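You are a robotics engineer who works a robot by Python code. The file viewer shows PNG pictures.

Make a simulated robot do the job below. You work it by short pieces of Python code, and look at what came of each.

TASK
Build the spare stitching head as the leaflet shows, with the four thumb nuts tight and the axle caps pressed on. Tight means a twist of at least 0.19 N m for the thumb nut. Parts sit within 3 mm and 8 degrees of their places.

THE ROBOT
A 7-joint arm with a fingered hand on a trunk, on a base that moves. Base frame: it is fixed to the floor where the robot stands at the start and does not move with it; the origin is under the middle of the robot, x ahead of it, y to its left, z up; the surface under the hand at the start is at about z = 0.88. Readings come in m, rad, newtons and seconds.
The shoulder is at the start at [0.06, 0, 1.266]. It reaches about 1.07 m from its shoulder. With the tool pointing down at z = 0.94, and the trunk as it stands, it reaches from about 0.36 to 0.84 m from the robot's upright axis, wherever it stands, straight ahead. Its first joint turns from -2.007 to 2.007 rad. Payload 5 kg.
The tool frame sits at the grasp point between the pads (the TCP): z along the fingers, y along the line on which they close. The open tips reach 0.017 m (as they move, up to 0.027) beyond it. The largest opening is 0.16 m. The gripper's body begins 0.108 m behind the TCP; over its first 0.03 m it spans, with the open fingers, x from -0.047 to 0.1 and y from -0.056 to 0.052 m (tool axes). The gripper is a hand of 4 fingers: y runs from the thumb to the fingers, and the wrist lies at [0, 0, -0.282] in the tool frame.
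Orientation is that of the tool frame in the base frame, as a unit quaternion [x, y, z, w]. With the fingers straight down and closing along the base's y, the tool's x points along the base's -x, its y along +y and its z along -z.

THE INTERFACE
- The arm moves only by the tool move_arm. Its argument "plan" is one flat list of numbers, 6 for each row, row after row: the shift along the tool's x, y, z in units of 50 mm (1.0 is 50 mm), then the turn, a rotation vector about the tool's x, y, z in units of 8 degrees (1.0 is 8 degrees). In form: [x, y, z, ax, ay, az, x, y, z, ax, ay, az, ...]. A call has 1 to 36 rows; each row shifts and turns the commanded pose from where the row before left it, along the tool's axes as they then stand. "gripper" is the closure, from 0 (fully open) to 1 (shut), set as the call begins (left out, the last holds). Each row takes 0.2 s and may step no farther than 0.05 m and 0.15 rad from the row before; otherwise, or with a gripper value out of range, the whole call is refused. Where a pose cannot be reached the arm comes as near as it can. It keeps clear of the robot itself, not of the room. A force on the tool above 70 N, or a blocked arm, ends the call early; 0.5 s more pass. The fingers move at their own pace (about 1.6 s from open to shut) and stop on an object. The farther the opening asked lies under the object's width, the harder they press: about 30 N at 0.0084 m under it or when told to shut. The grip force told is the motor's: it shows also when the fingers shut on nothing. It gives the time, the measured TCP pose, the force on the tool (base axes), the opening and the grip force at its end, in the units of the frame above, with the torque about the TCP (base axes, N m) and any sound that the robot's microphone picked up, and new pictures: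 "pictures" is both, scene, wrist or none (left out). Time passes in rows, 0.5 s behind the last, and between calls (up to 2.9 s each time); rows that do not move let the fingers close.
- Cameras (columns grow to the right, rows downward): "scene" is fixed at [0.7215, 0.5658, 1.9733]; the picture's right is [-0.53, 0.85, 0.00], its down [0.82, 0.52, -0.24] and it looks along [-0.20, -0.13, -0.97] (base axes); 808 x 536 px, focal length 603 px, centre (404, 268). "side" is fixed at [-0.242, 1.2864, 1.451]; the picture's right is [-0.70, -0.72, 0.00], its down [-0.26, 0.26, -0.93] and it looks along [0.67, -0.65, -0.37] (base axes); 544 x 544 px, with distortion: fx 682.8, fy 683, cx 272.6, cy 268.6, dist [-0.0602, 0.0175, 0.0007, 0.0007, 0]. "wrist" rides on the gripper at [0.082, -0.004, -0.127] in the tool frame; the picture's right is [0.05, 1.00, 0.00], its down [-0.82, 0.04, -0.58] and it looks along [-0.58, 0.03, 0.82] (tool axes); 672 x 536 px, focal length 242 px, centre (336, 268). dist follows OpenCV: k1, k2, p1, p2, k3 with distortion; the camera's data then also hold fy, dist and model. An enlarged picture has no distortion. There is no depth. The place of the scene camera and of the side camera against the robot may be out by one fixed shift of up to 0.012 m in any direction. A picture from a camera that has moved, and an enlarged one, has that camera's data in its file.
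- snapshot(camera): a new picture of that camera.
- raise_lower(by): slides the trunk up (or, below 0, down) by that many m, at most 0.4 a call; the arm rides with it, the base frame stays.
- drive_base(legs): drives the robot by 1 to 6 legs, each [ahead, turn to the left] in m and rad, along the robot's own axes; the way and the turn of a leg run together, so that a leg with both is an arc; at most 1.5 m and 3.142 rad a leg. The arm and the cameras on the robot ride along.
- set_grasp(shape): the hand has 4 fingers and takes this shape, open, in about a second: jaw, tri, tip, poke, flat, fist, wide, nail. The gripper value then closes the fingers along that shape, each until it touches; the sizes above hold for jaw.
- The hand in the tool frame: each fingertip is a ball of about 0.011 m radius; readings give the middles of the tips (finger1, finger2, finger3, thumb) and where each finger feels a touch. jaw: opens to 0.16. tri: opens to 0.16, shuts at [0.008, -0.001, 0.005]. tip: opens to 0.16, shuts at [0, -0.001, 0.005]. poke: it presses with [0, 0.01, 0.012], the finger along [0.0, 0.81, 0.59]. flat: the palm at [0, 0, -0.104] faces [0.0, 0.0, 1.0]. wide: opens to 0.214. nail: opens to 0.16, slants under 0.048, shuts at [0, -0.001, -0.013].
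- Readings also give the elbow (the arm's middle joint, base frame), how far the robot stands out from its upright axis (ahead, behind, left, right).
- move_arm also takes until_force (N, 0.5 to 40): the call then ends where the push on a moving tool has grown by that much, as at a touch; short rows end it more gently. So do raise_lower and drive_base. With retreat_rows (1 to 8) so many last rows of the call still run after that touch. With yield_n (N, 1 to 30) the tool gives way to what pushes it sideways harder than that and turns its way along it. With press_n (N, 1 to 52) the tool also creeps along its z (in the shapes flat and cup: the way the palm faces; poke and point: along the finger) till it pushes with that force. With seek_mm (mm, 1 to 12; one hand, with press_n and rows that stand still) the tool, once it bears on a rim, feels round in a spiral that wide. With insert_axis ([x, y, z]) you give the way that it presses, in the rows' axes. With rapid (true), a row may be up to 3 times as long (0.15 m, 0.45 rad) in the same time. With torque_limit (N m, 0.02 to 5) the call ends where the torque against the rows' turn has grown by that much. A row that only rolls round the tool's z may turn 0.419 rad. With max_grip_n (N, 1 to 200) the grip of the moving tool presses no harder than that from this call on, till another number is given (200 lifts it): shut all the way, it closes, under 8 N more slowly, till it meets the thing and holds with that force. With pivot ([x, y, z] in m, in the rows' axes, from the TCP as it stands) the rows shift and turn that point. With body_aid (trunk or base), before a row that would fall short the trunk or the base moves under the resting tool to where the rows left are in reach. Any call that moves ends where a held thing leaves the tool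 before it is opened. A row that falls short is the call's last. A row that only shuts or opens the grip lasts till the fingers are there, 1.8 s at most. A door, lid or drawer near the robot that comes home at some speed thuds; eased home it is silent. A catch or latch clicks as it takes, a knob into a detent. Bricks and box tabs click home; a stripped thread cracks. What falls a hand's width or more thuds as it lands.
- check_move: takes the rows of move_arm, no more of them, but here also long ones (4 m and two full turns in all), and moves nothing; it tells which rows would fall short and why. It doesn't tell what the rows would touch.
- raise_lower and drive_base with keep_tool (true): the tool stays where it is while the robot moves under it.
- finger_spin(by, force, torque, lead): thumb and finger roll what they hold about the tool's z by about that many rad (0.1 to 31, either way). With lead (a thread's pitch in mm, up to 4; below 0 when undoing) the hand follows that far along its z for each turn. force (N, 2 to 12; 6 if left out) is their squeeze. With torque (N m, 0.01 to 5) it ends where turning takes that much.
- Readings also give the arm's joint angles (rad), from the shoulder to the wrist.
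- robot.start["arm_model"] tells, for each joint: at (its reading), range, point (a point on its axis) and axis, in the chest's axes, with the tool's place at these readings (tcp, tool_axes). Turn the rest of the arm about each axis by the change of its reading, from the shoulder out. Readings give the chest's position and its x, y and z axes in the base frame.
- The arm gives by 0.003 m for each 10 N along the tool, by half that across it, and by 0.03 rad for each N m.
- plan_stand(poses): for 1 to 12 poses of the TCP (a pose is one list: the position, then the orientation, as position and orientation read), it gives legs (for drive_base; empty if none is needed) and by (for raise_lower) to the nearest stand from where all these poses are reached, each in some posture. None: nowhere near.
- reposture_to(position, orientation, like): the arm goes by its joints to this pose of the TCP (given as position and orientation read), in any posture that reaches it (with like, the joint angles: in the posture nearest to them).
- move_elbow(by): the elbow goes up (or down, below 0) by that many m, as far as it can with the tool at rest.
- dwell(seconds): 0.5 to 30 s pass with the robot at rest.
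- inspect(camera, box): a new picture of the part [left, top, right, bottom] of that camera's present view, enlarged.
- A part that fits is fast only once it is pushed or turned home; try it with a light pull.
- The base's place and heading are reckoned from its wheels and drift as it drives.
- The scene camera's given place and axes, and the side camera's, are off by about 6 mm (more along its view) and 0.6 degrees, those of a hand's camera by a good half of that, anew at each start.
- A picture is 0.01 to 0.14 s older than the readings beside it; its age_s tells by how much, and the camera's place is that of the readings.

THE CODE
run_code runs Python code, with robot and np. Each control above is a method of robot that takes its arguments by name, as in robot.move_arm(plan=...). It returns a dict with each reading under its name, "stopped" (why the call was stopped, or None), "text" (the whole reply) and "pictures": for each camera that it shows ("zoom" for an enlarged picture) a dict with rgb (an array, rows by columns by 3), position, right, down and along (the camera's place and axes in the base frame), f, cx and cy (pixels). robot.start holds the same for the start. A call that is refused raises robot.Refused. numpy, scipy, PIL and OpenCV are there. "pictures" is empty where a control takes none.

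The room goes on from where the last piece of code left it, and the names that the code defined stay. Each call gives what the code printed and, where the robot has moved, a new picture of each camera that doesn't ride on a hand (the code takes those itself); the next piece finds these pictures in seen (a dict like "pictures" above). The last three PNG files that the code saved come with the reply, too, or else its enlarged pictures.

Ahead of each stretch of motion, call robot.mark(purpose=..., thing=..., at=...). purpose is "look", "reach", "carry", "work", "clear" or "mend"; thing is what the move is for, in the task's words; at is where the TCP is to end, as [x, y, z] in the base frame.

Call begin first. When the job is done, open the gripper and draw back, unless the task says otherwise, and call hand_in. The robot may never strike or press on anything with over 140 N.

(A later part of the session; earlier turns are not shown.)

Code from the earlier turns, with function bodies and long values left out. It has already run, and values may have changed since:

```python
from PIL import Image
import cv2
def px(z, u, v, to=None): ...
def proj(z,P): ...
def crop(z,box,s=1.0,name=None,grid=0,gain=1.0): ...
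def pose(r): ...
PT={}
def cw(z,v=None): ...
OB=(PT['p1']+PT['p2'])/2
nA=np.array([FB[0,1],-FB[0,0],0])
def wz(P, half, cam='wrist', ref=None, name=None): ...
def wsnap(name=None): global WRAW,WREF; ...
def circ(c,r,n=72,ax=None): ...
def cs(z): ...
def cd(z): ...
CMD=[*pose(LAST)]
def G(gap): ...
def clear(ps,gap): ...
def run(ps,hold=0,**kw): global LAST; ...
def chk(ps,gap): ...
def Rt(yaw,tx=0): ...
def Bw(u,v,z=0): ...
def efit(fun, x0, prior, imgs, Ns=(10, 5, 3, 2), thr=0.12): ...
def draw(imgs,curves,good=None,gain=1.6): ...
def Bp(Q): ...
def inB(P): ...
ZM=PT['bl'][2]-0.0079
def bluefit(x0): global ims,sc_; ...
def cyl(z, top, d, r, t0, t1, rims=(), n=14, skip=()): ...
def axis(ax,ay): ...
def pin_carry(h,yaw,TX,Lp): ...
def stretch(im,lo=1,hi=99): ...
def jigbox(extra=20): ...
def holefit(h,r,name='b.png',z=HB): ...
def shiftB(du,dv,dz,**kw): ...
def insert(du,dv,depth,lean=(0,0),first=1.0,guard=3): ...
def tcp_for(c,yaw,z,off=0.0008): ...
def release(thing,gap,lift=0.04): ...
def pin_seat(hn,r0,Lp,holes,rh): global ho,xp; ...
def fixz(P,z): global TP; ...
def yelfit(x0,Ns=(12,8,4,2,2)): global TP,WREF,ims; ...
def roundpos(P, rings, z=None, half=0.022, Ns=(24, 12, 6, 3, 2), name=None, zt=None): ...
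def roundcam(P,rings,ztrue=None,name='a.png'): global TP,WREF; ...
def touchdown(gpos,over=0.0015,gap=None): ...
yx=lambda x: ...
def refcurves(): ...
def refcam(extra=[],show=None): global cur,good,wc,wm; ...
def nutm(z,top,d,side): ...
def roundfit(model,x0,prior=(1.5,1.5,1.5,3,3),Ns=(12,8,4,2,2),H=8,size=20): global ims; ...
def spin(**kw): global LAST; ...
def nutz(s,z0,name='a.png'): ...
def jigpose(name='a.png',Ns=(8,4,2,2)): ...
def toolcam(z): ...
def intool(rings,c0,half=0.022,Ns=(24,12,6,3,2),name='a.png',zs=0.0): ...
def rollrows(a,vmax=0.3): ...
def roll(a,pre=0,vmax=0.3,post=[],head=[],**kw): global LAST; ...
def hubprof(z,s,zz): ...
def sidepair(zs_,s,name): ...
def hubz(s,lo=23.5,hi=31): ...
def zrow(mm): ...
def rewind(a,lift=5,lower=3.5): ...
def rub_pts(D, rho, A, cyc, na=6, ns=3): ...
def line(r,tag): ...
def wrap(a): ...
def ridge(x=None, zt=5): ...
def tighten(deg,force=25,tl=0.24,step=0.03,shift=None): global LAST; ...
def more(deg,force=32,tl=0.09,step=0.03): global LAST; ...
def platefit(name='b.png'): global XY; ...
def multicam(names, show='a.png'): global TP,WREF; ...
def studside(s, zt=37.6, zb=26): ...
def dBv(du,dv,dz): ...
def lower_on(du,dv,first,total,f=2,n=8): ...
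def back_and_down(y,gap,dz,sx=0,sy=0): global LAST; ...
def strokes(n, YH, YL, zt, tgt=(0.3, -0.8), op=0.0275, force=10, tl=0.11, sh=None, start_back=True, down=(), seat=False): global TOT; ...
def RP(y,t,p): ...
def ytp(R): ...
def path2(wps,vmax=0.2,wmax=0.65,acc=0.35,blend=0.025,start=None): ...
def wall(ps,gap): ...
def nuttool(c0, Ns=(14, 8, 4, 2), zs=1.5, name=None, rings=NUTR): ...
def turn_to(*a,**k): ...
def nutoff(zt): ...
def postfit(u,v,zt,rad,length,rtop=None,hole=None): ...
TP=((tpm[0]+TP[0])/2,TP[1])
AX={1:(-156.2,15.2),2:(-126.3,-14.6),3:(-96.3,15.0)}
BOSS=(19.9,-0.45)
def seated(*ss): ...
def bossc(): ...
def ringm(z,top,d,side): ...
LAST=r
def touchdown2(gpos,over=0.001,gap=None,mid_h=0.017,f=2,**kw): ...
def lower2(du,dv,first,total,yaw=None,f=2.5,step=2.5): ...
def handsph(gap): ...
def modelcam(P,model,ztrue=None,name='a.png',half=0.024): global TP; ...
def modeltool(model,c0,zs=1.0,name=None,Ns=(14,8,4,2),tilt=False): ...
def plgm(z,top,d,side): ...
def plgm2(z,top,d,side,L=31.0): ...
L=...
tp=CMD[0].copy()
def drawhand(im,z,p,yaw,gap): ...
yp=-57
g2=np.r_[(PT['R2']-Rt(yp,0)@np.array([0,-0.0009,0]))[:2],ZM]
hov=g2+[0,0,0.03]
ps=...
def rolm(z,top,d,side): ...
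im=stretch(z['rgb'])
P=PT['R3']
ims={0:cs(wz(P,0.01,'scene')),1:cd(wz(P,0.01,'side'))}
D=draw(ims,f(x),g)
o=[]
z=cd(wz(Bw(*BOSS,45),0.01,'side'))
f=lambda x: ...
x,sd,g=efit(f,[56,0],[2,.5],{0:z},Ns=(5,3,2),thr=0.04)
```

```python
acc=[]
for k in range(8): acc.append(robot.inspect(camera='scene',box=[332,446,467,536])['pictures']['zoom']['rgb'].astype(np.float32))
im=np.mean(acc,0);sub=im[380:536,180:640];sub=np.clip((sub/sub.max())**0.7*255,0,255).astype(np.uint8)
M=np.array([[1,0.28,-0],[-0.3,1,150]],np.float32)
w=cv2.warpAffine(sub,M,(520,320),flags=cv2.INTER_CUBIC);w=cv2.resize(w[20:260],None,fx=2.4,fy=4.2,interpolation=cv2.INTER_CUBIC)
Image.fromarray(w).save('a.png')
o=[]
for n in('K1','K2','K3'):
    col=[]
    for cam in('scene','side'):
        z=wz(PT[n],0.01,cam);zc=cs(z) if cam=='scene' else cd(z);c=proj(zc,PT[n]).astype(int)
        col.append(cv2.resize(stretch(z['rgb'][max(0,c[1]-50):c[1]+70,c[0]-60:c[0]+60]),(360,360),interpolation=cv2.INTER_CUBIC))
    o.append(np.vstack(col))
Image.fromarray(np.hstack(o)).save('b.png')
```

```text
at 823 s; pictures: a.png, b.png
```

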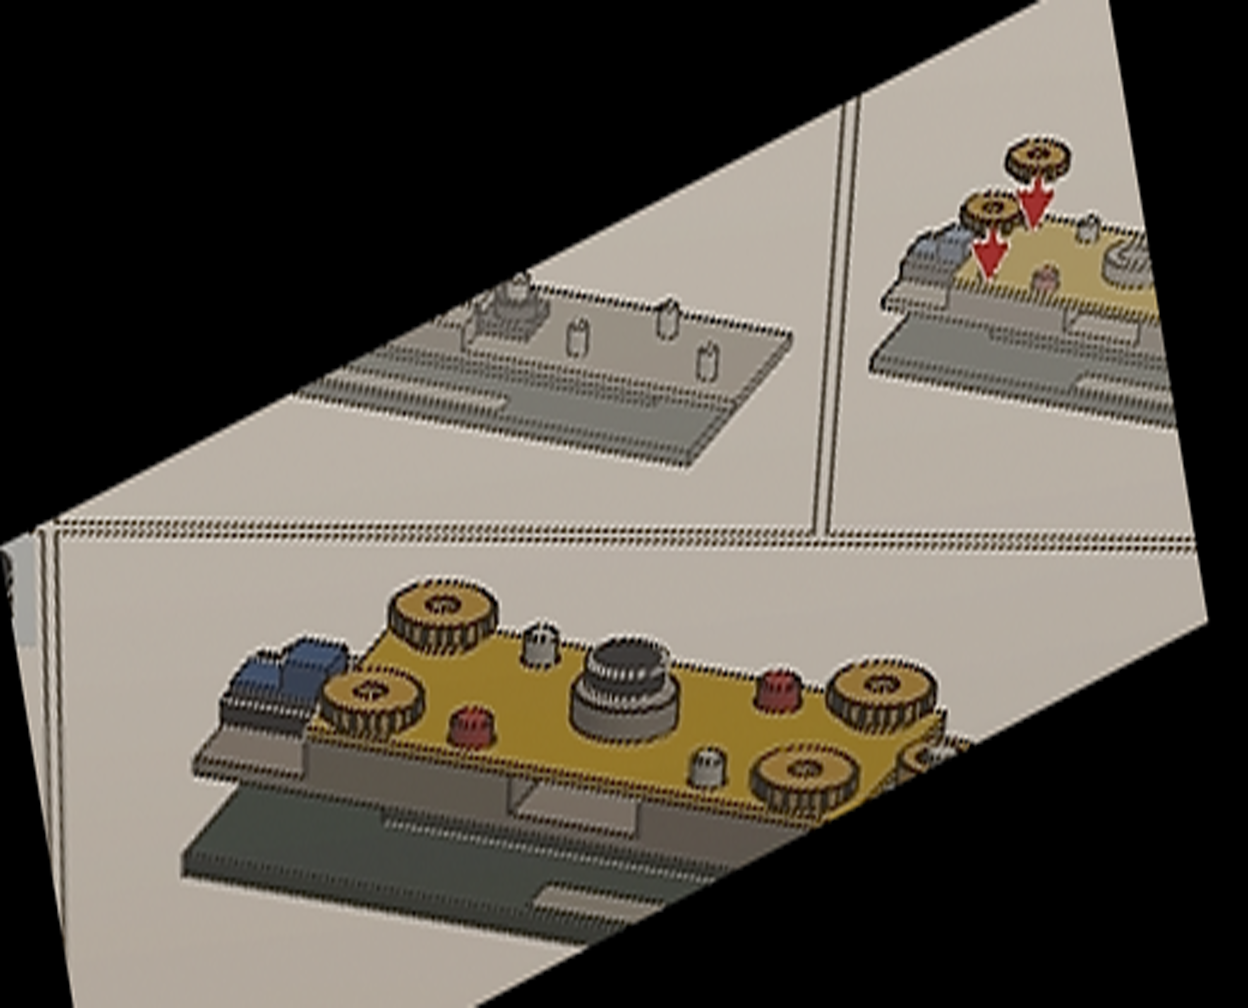

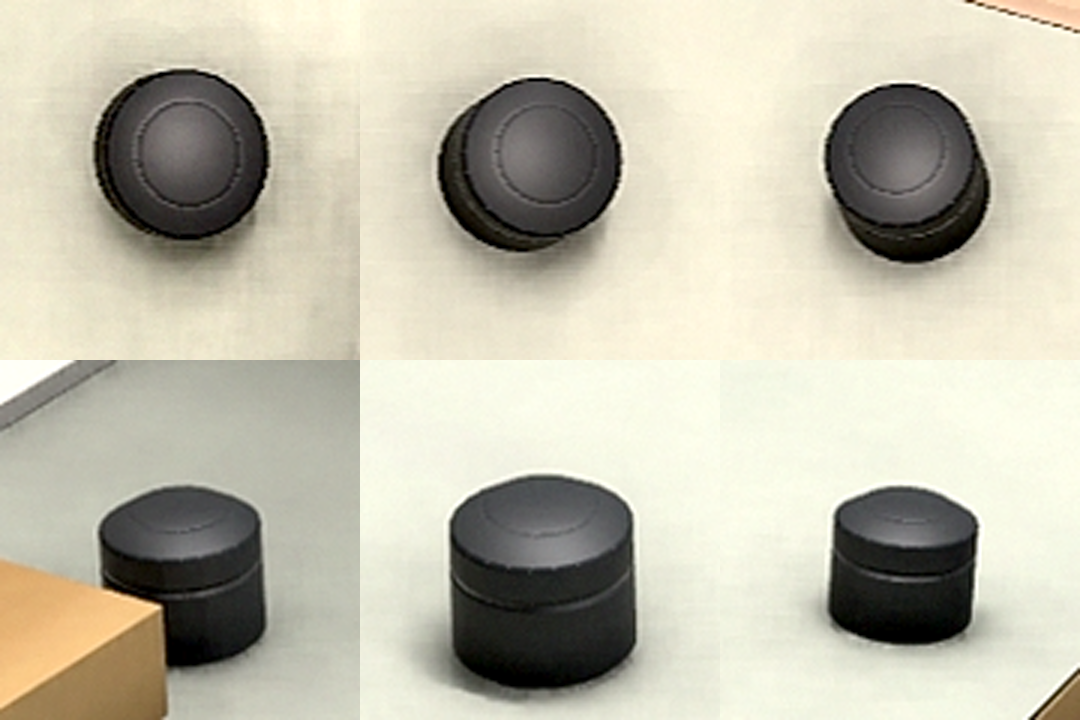

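```python
for n in('R1','R2','R3'): PT[n][2]=ZM+0.0139
def rolm(z,top,d,side):
    if side: return cyl(z,top,d,12.85,1,4,[(0.1,12.35,'far'),(0,4.9,'all'),(13.6,12.65,'nearm')],4)+cyl(z,top,d,12.85,10,13,[],4)
    return cyl(z,top,d,0,0,0,[(0.6,12.8,'farm'),(0,4.9,'all'),(13.4,12.8,'nearm')])
modelcam(PT['R2'],rolm,name='b.png')
robot.mark(purpose='reach',thing='grey roller',at=[float(x) for x in g2])
r=touchdown2(g2,over=0.003,f=2.5,mid_h=0.019)
x=modeltool(rolm,[0,-0.9,-15.1],zs=0.7,name='a.png')
```

```text
inl 0.65 tcp [0.6666 0.5227 0.9229] true-read [ 1.6 -2.2 -0.8] true-cmd [ 3.5 -1.3  2. ] part in tool [-2.36 -3.92 18.1 ]
t 826.0 pos [0.6619 0.5266 0.8907] yaw -57.48 tilt [8. 2.] F [-0.9, 0.0, 1.2] T [0.02, 0.02, -0.01] gap 0.0364 grip 0.0 | read-cmd mm [-1.2  2.5  2.8] 
  tips [-0.0004, 0.0284, -0.0116] [-0.0002, -0.0312, -0.0142] q [-0.656, 0.857, -0.326, 1.836, 0.346, 0.606, 0.986] chest z 1.2679 ['touch: [-, [-0.0057, 0.0222, -0.0026], -, -]', "joints allow a turn about the tool's z of: [2.793, -5.061]", "stopped in row 12: the force on the tool changed by as much as was asked; the commanded pose now lies on the row's line, as far along as the tool got"]
STOPPED: stopped in row 12: the force on the tool changed by as much as was asked; the commanded pose now lies on the row's line, as far along as the tool got
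in tool [  0.54   0.04 -15.73] tilt [-0.  0.] inl 0.90
at 826 s; pictures: scene, side, b.png, a.png
```

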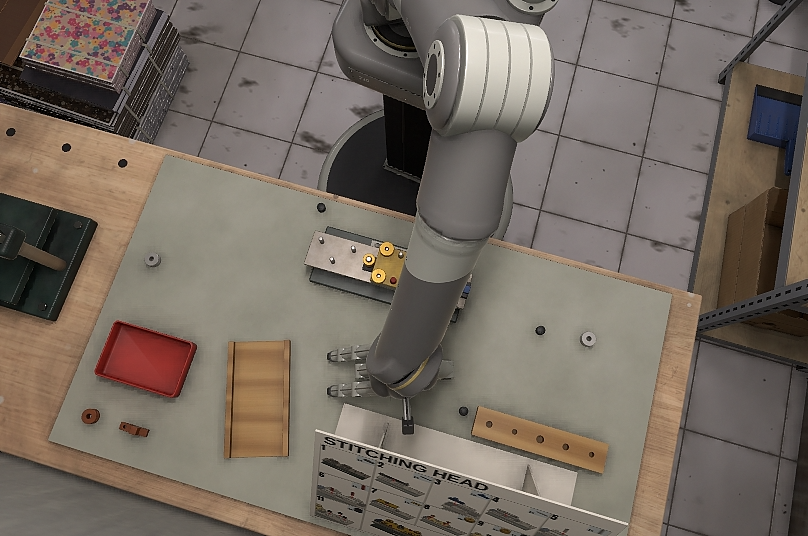

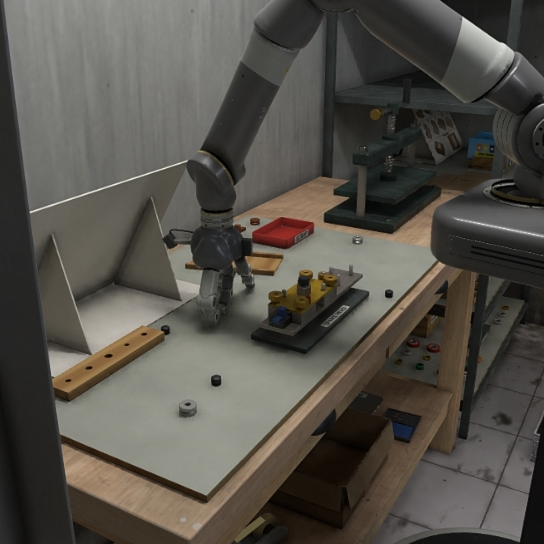

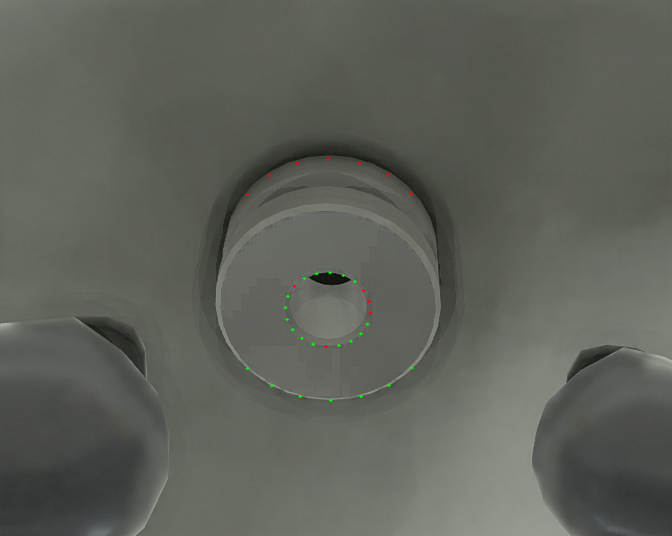

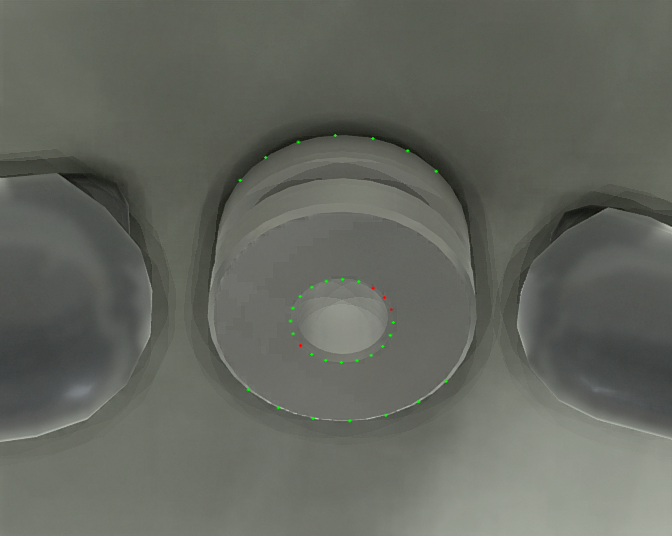

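```python
def jigclear(ps,gap,extra=[]):
    S=np.vstack([handsph(gap),[(x,0.095,0.006,0.012) for x in(-.03,.03)]]);best=9e9
    boxes=[((-49,-37.3,-45),(89,37.3,41)),((9,-11,0),(31,11,57.5)),((-73,-11,0),(-49,11,38)),((89,-17,-45),(120,17,29)),((-175,-32.5,-45),(119,32.5,0))]+extra
    for p,R in ps:
        Q=np.array([inB(q) for q in p+S[:,:3]@R.T])
        for lo,hi in boxes:
            d=np.linalg.norm(np.maximum(0,np.maximum(np.array(lo)-Q,Q-np.array(hi))),axis=1)-S[:,3]*1000;best=min(best,d.min())
    return round(float(best),1)
r=run([],hold=1,gripper=G(0.016),max_grip_n=8)
xt=modeltool(rolm,[0.4,-0.6,-14.8],zs=0.7,name='b.png')
def carry_path(p0,y0,hov,yw,zt=0.062,lift=0.05,via=[]):
    head=[(p0+[0,0,h/1000],Rt(y0,0)) for h in(2.5,8,17)]
    return head+path2([(p0+[0,0,lift],y0)]+via+[(np.r_[hov[:2],OB[2]+zt],yw),(hov,yw)],vmax=0.17,wmax=0.7,blend=0.02,start=head[-1],acc=0.45)
yw=16
hov=np.r_[(Bw(*AX[2],0)-Rt(yw,0)@xt/1000)[:2],OB[2]+0.033]
CMD[0]=np.r_[g2[:2],ZM-0.0012];CMD[1]=Rt(yp,0);p0=CMD[0].copy()
ps=carry_path(p0,yp,hov,yw,zt=0.058,lift=0.06,via=[(Bw(-75,-75,52),yw-12)])
chk(ps+[(hov-[0,0,0.034],ps[-1][1])],0.02);print('jig',jigclear(ps,0.022))
```

```text
t 826.7 pos [0.6618 0.5267 0.8911] yaw -57.48 tilt [8. 2.] F [-0.4, 0.9, 2.1] T [0.04, 0.02, 0.0] gap 0.0233 grip 0.1 | read-cmd mm [-0.1  0.1  0.4] 
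  tips [-0.0001, 0.0205, -0.0119] [-0.0004, -0.0256, -0.0136] q [-0.656, 0.855, -0.325, 1.836, 0.346, 0.607, 0.984] chest z 1.268 ['mean force: [-0.12, -0.07, 1.82]', 'touch: [-, [0.0007, 0.0125, -0.0092], -, [0.0007, -0.0233, -0.0039]]', "joints allow a turn about the tool's z of: [2.793, -5.061]"]
in tool [  0.57  -1.68 -15.33] tilt [-0.  0.] inl 0.99
rows 20 leaflet clearance 0.038 every row is in reach
jig 9.4
at 827 s; pictures: scene, side, b.png
```

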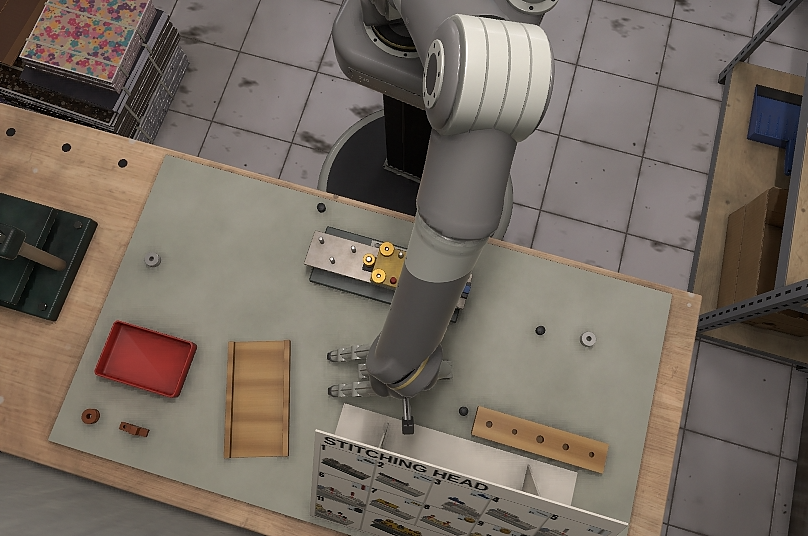

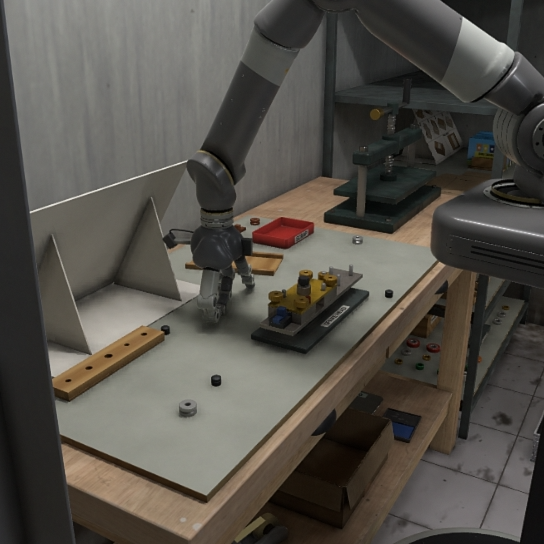

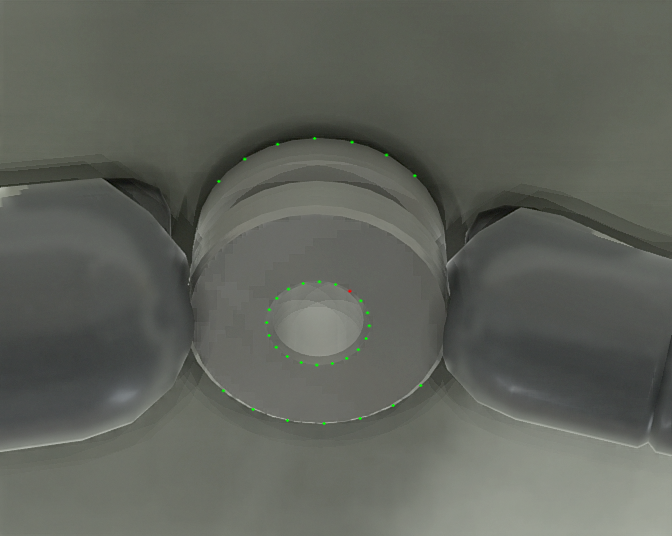

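```python
r=run([],hold=1,gripper=G(0.016),max_grip_n=8)
if r['gripper_force']>4:
    xt=modeltool(rolm,[0.4,-1.4,-14.8],zs=0.7)
    ps=carry_path(p0,yp,hov,yw,zt=0.064,lift=0.065,via=[(Bw(-80,-82,58),yw-10)]);print('jig',jigclear(ps,0.022))
    robot.mark(purpose='carry',thing='grey roller',at=[float(x) for x in hov-[0,0,0.033]])
    r=run(ps)
    if not r['stopped']:
        def basec():
            return [Bp(L((-60,sg*32.4,0),(-175,sg*32.4,0),1.5)) for sg in(1,-1)]
        refcam(extra=seated('nr','fr'),show='c.png')
        xt2=modeltool(rolm,xt,zs=0.7,tilt=True,name='b.png')
        x0=np.r_[inB(TP[0]+TP[1]@xt2/1000),0,0];print('wrist only',x0)
        xn=roundfit(rolm,x0+[0.7,0.3,1.5,0,0],prior=(1.5,1.5,1.5,2,2),Ns=(10,6,3,2,2))
```

```text
t 827.4 pos [0.663  0.5249 0.8909] yaw -57.59 tilt [14. -6.] F [0.6, -2.8, 3.9] T [-0.41, -0.27, -0.05] gap 0.0202 grip 7.8 | read-cmd mm [-0.1  0.8  1.2] 
  tips [0.0003, 0.0191, -0.0125] [0.0002, -0.0238, -0.0139] q [-0.667, 0.855, -0.335, 1.836, 0.342, 0.604, 0.995] chest z 1.268 ['mean force: [0.13, -0.21, 2.23]', 'touch: [[0.0307, 0.116, 0.0018], [0.0004, 0.0102, -0.0123], [-0.0302, 0.1164, 0.0008], [-0.0002, -0.0138, -0.0137]]', "joints allow a turn about the tool's z of: [2.793, -5.061]"]
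in tool [  0.54  -2.16 -15.93] tilt [-0.  0.] inl 0.88
jig 16.8
t 831.7 pos [0.5582 0.3189 0.9645] yaw 15.21 tilt [6. 8.] F [0.2, -0.7, 0.1] T [0.01, 0.03, -0.03] gap 0.0193 grip 7.6 | read-cmd mm [-5.2  2.7 -1.1] 
  tips [0.0003, 0.0174, -0.0121] [0.0002, -0.0238, -0.0139] q [-0.091, 0.419, -0.068, 2.395, 0.01, 0.374, -0.29] chest z 1.268 ['touch: [-, [0.0006, 0.0098, -0.0124], -, [-0.0004, -0.0136, -0.0145]]', "joints allow a turn about the tool's z of: [4.712, -3.665]"]
cam [ 0.46 -0.26  0.44 -0.04 -1.65 -1.08] sd [0.22 0.11 0.07 0.76 1.21 1.33] inl 215/794
true tcp B [-123.5   -12.24   30.46] yaw 15.10 tx -0.59 pitch 0.31 true-read [ 0.5 -0.5 -1.5] true-cmd [-4.8  2.2 -2.5]
in tool [  0.63  -1.99 -15.9 ] tilt [ 0.1 -1.1] inl 0.87
wrist only [-122.9546  -10.0921   46.3453    0.        0.    ]
ROUND top [-122.34  -10.03   47.29   -0.76    0.5 ] [0.14 0.09 0.16 0.67 0.76] inl 0.57
at 832 s; pictures: scene, side, b.png, a.png
```

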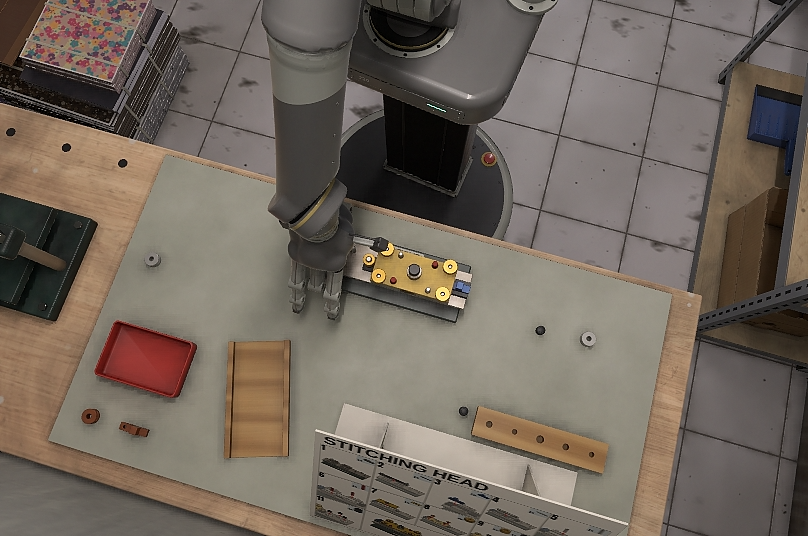

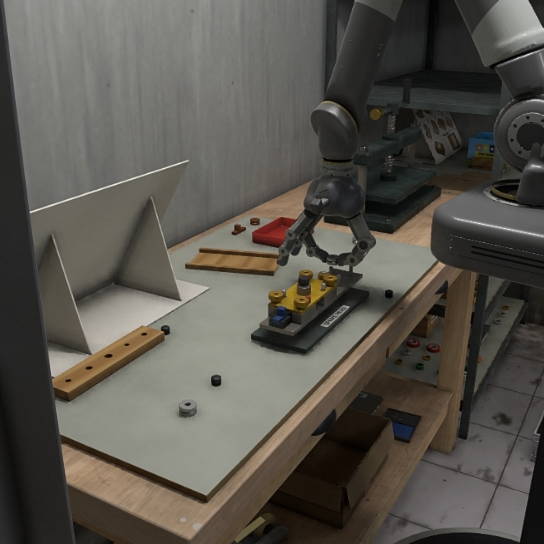

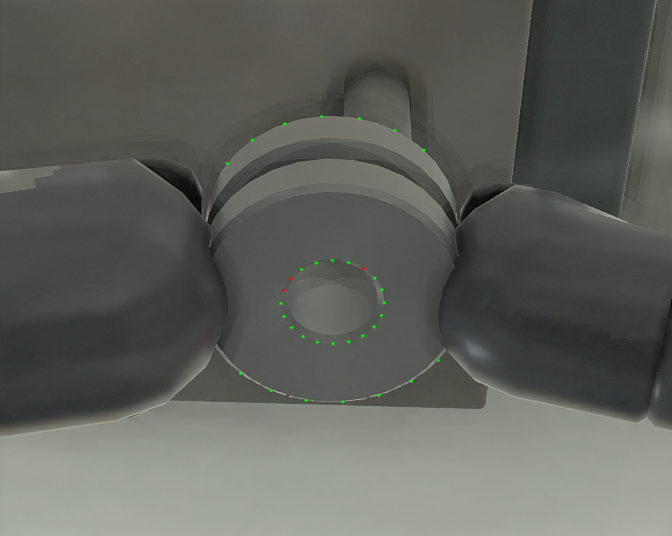

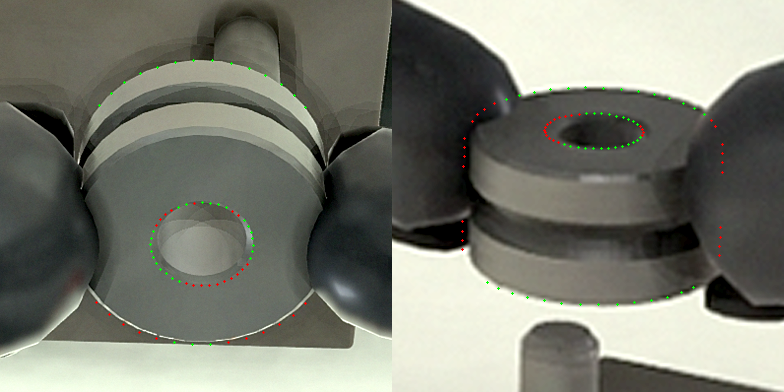

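```python
AX={1:(-156.5,15.2),2:(-126.5,-14.8),3:(-96.45,14.95)}
def axlec(k,z0=0.3,z1=14): 
    return [c for c in [circ(Bw(*AX[k],23.2),0.0027,40)]]
def axwrist(k,zhi=12,name=None):
    # where the hand camera sees the foot of an axle, against the model (mm, u and v)
    z=cw(wz(Bw(*AX[k],10),0.022),'now')
    f=lambda x:[(0,c) for c in cyl(z,Bw(AX[k][0]+x[0],AX[k][1]+x[1],zhi),axis(0,0),4.0,0,zhi-1,[(zhi,4.0,'nearm')],8)]
    x,sd,g=efit(f,[0,0],[1.5,1.5],{0:z},Ns=(10,6,3,2),thr=0.03);print('axle seen by wrist',x.round(2),'inl %.2f'%g.mean())
    if name: Image.fromarray(draw({0:z},f(x),g)[0]).save(name)
    return x
def sidefit(model,x0,name=None):
    # sideways place and height of a held part by the side camera alone, at the given depth
    P=Bp(x0[:3]);z=cd(wz(P-[0,0,0.008],0.012,'side'));rt=np.array(z['right']).copy();rt[2]=0;rt/=np.linalg.norm(rt)
    f=lambda x:[(0,c) for c in model(z,P+rt*x[0]/1000+[0,0,x[1]/1000],axis(0,0),1)]
    res=[efit(f,[dx,dz],[2,2],{0:z},Ns=(6,4,2,2),thr=0.04) for dx in(-1,0,1) for dz in(0,1.5,3)];x,sd,g=max(res,key=lambda t:t[2].mean())
    print('side only: right %.2f up %.2f inl %.2f'%(x[0],x[1],g.mean()),'right dir in B',(inB(P+rt/1000)-inB(P)).round(2))
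    if name:
        c=proj(z,P);zz=crop(z,[c[0]-70,c[1]-35,c[0]+70,c[1]+90],4);im=stretch(zz['rgb'])
        for j,q in enumerate(np.vstack([u for k,u in f(x)])): q=px(z,*q,zz);cv2.circle(im,(int(q[0]),int(q[1])),1,(0,255,0) if g[j] else (255,0,0),-1)
        Image.fromarray(im).save(name)
    return x
robot.mark(purpose='carry',thing='grey roller',at=[float(x) for x in CMD[0]+dBv(-3.8,-5.0,-32)])
r=run(path2([(CMD[0]+dBv(-3.8,-5.0,-6.0),*ytp(CMD[1]))],vmax=0.025),until_force=2)
refcam(extra=seated('nr','fr'))
x0=np.r_[inB(TP[0]+TP[1]@np.array([0.55,-2.0,-15.8])/1000),0,0];print('wrist only',x0.round(2),'axle',AX[2])
axwrist(2,name='b.png');sidefit(rolm,x0,name='a.png')
```

```text
t 832.8 pos [0.5646 0.3172 0.9584] yaw 15.21 tilt [3. 8.] F [-0.4, -0.4, -0.9] T [0.03, -0.04, -0.04] gap 0.0193 grip 7.7 | read-cmd mm [-4.7  3.4 -1.2] 
  tips [0.0003, 0.0174, -0.0121] [0.0002, -0.0238, -0.0139] q [-0.08, 0.443, -0.065, 2.377, 0.014, 0.367, -0.297] chest z 1.268 ['touch: [-, [0.0007, 0.0108, -0.0119], -, [-0.0017, -0.0133, -0.0143]]', "joints allow a turn about the tool's z of: [4.712, -3.665]"]
cam [-0.59 -2.23  0.82 -0.73 -1.69 -1.7 ] sd [0.22 0.11 0.07 0.76 1.3  1.43] inl 207/794
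true tcp B [-126.75  -17.38   24.61] yaw 15.07 tx -0.49 pitch 0.30 true-read [-0.1 -0.6 -1.2] true-cmd [-4.8  2.7 -2.4]
wrist only [-126.28  -15.25   40.39    0.      0.  ] axle (-126.5, -14.8)
axle seen by wrist [-0.1  -0.18] inl 0.73
side only: right 0.59 up 0.73 inl 0.71 right dir in B [-0.5   0.87  0.  ]
at 833 s; pictures: scene, side, b.png, a.png
```

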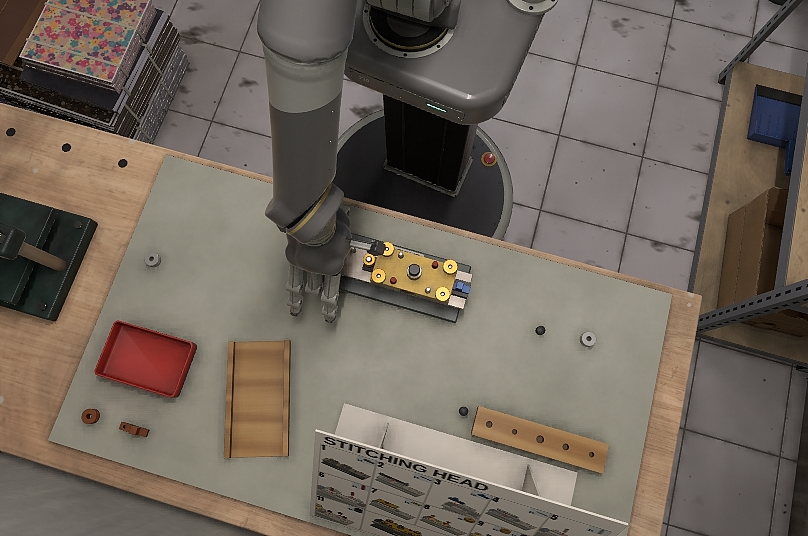

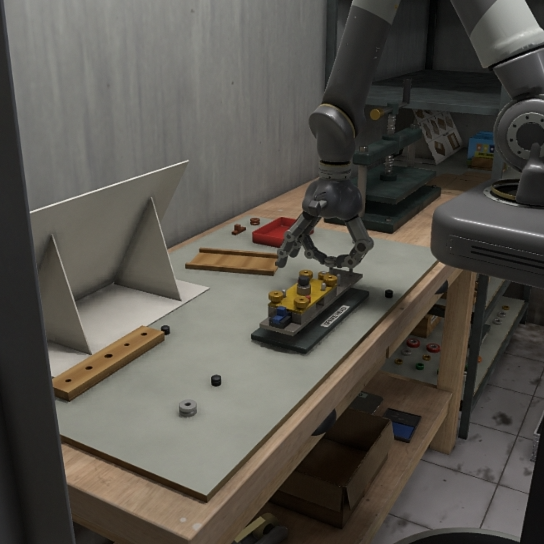

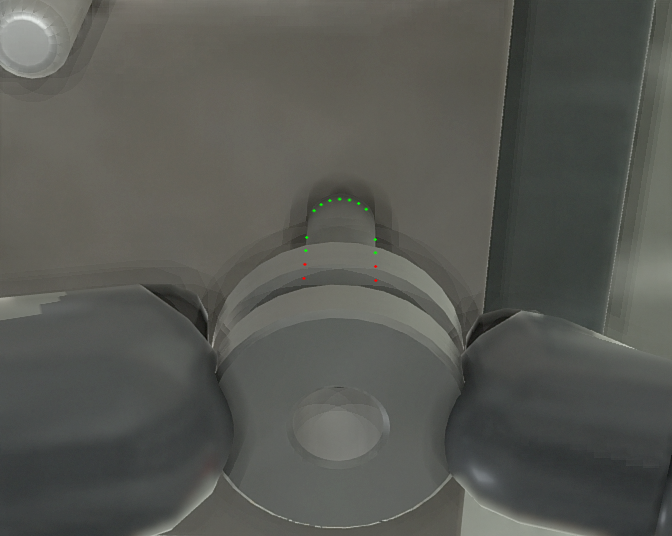

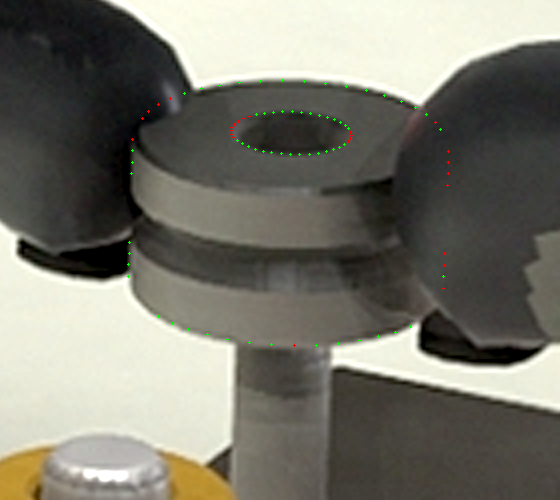

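```python
r=lower2(-0.4,0.1,1.0,29,f=2.5,step=3.5)
xt3=modeltool(rolm,[0.55,-2,-15.8],zs=0.7,name='b.png')
refcam(extra=seated('nr','fr'));print('roller top',inB(TP[0]+TP[1]@xt3/1000).round(2))
z=wz(Bw(*AX[2],10),0.02,'side');Image.fromarray(stretch(z['rgb'])).save('a.png')
```

```text
t 835.7 pos [0.5644 0.3172 0.9327] yaw 15.21 tilt [5. 6.] F [0.4, -0.8, 0.3] T [0.02, 0.0, 0.0] gap 0.0163 grip 2.6 | read-cmd mm [-4.9  3.8  2.1] 
  tips [0.0004, 0.0169, -0.0129] [0.0, -0.0236, -0.0145] q [-0.065, 0.517, -0.047, 2.368, 0.042, 0.288, -0.286] chest z 1.2679 ['touch: [-, [0.0045, 0.0102, -0.0046], -, [-0.0025, -0.0134, -0.008]]', "joints allow a turn about the tool's z of: [4.538, -3.665]", "stopped in row 11: the force on the tool changed by as much as was asked; the commanded pose now lies on the row's line, as far along as the tool got"]
STOPPED: stopped in row 11: the force on the tool changed by as much as was asked; the commanded pose now lies on the row's line, as far along as the tool got
went down 25.7
in tool [  1.03  -2.59 -15.31] tilt [ 0. -0.] inl 0.75
cam [ 0.51 -1.27  1.36  2.14  0.25 -1.01] sd [0.14 0.08 0.05 0.59 1.05 1.11] inl 221/794
true tcp B [-126.96  -17.22   -1.24] yaw 15.03 tx -0.45 pitch 0.20 true-read [-0.  -0.9 -1.4] true-cmd [-0.  -0.9 -1.4]
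roller top [-125.97  -14.52   14.05]
at 836 s; pictures: scene, side, b.png, a.png
```

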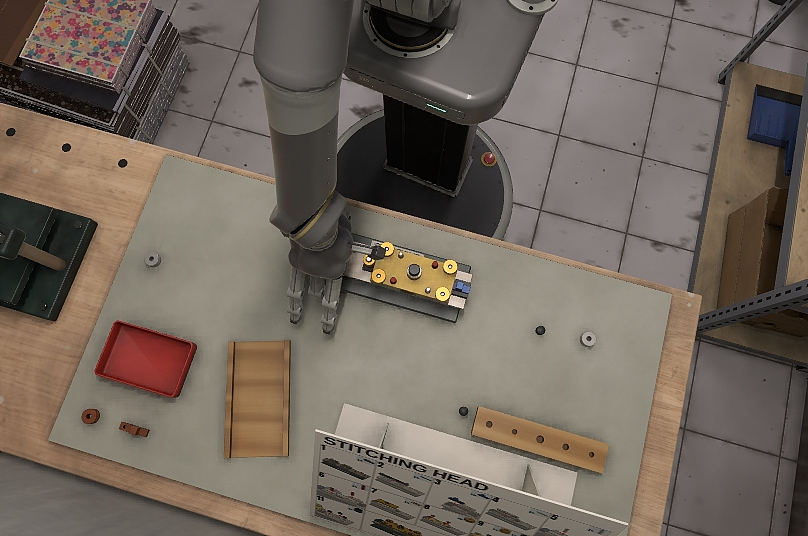

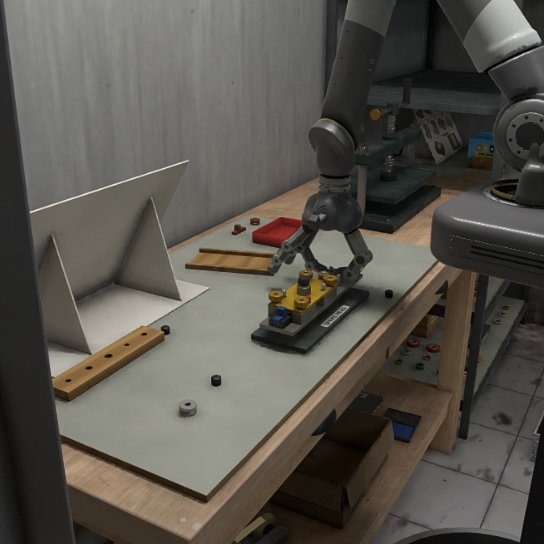

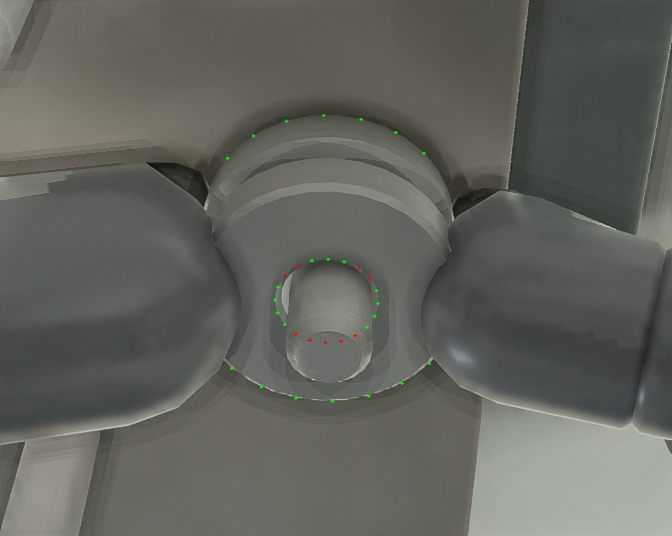

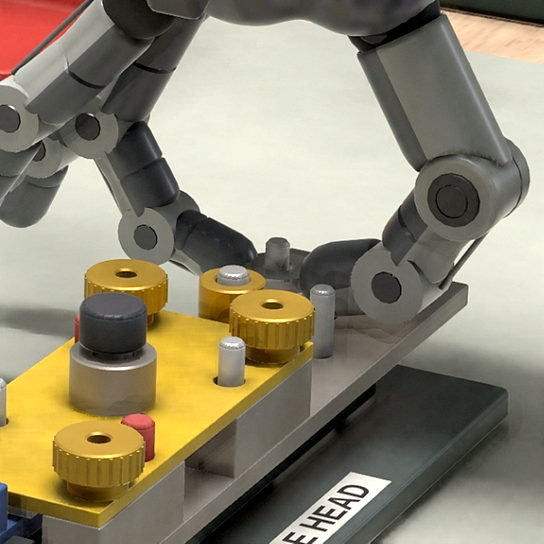

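```python
s_=robot.snapshot(camera='scene')['pictures']['scene'];Image.fromarray(s_['rgb']).resize((1616,1072),Image.LANCZOS).save('a.png')
wsnap('b.png')
s2=robot.snapshot(camera='side')['pictures']['side'];Image.fromarray(s2['rgb']).resize((1088,1088),Image.LANCZOS).save('c.png')
```

```text
at 836 s; pictures: a.png, b.png, c.png
```

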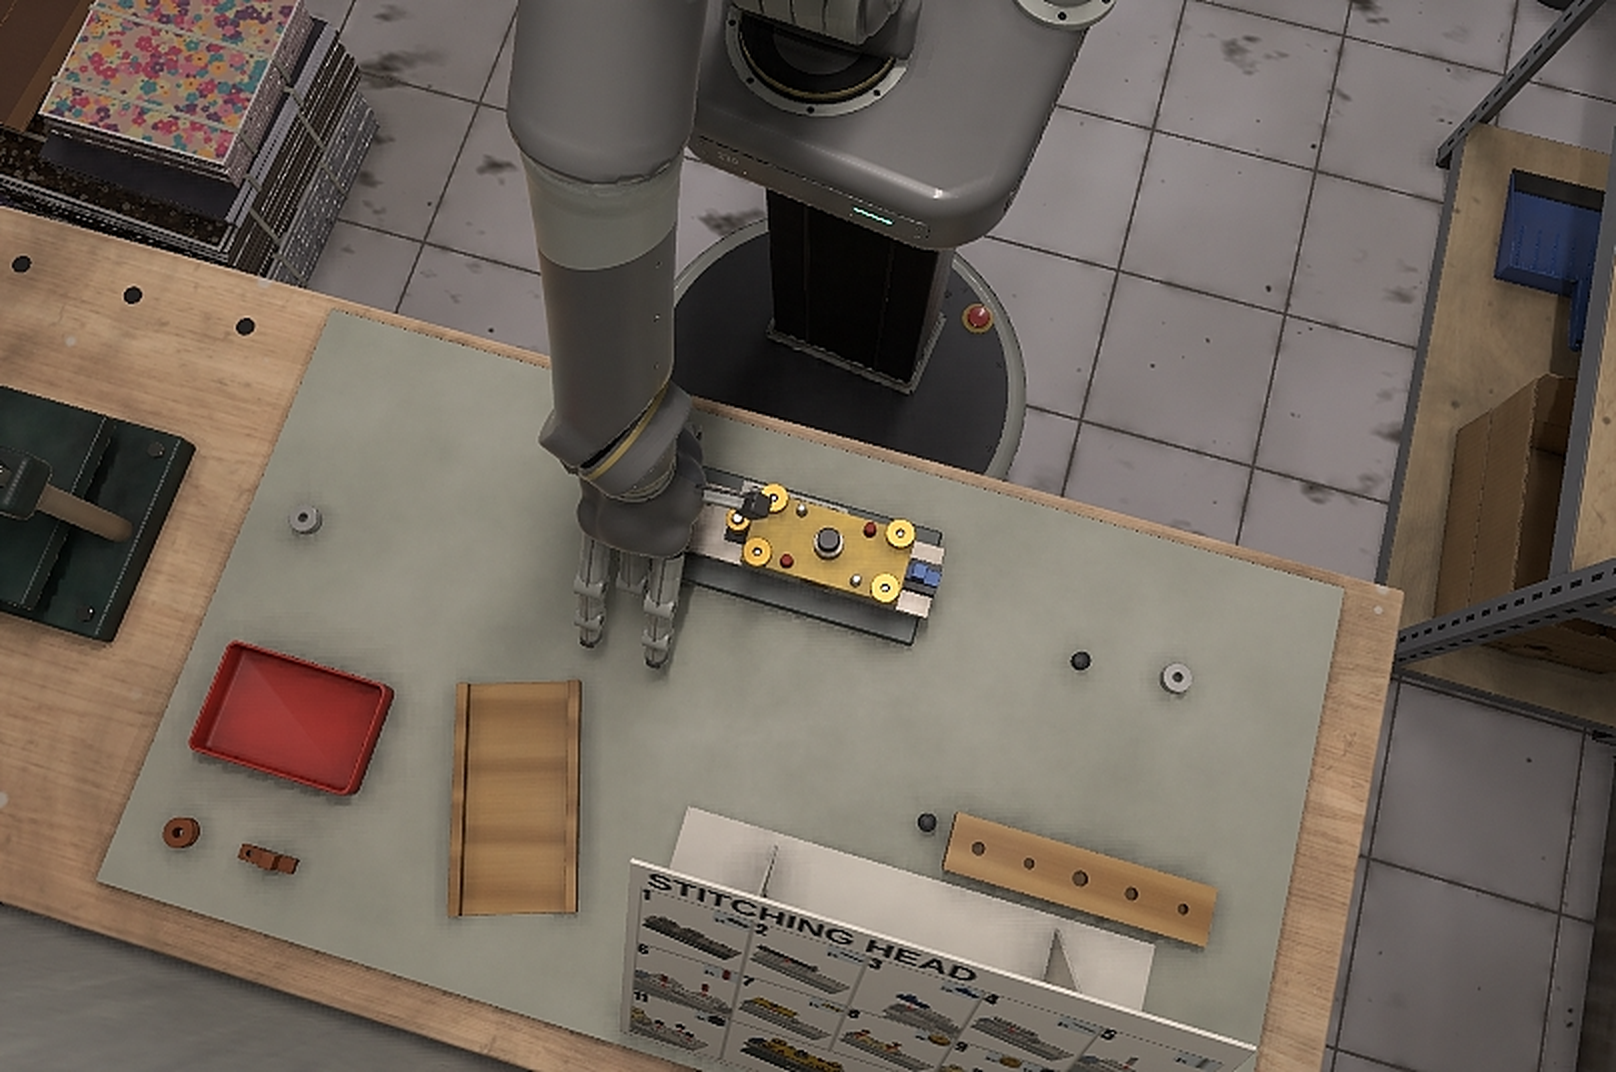

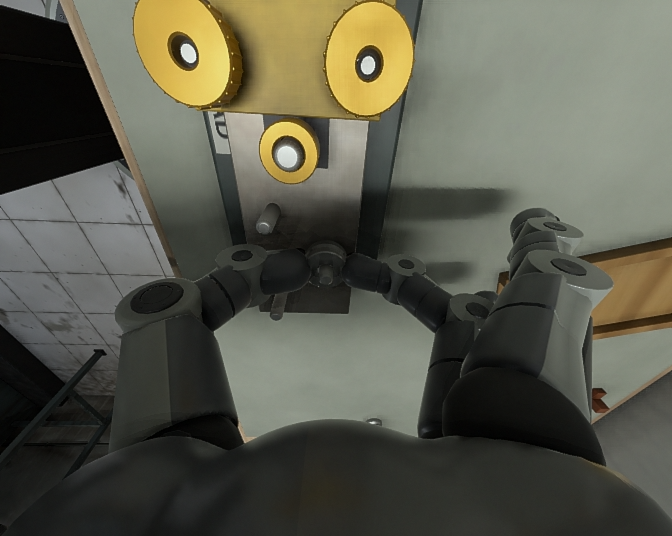

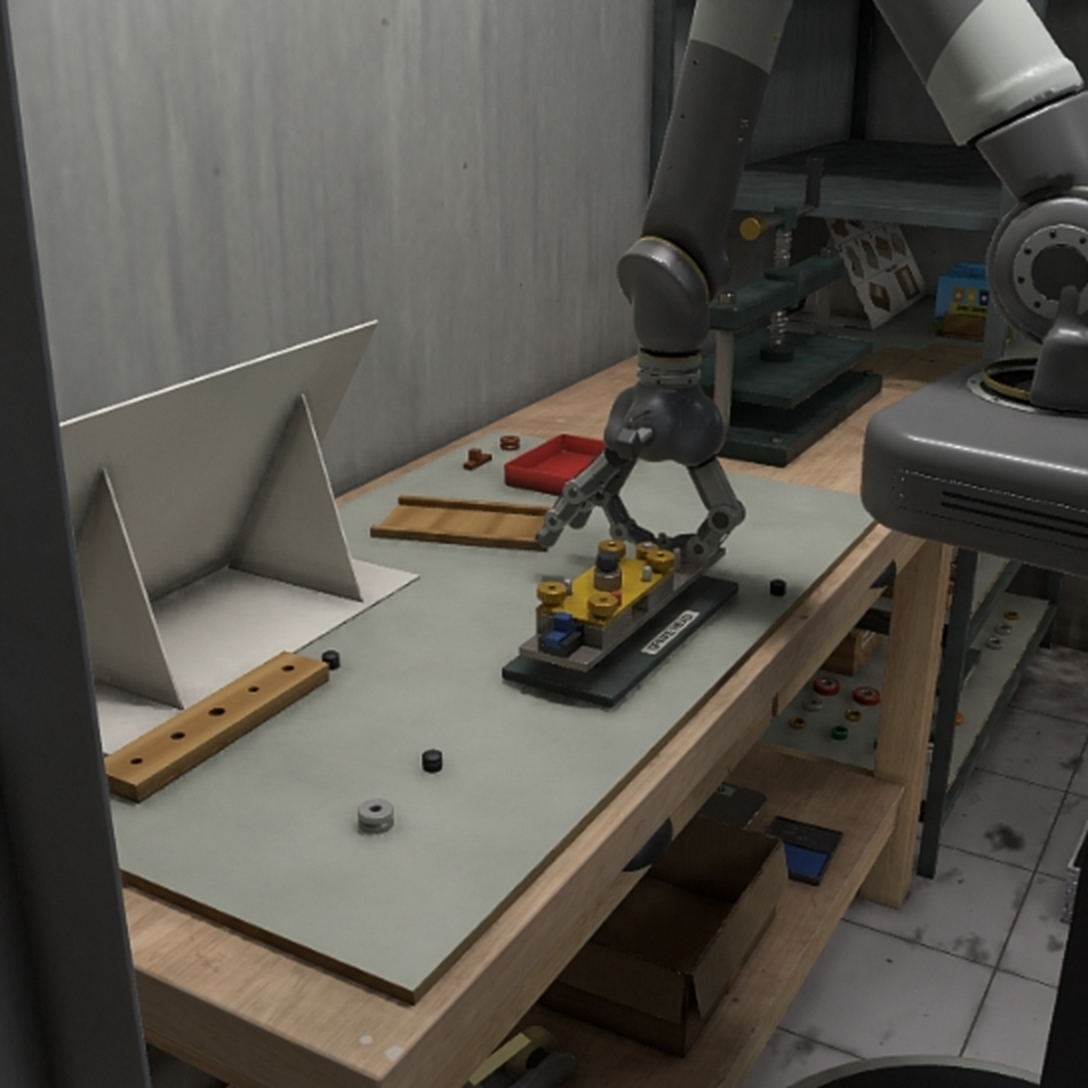

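```python
yw3=20.0
gR3=PT['R3'].copy();gR3[2]=ZM;gR3[:2]-=(Rt(yw3)@[0,-0.0009,0])[:2]
p0=CMD[0].copy();y0=ytp(CMD[1])[0]
zt=OB[2]+0.078
head=[(p0.copy(),CMD[1].copy())]+[(p0+[0,0,h/1000],CMD[1].copy()) for h in(3,10,22)]
ps=head+path2([(np.r_[p0[:2],zt],y0),(np.r_[gR3[:2]+[0.012,-0.09],zt],yw3),(gR3+[0,0,0.03],yw3)],start=head[-1],blend=0.02,acc=0.45)
chk(ps,0.036);print('jig',jigclear(ps[3:],0.036))
z=cs(robot.snapshot(camera='scene')['pictures']['scene']);im=z['rgb'].copy();drawhand(im,z,gR3,yw3,0.036);Image.fromarray(im[200:520,400:760]).resize((1080,960)).save('a.png')
```

```text
rows 21 leaflet clearance 0.118 every row is in reach
jig 22.8
at 836 s; pictures: scene, side, a.png
```

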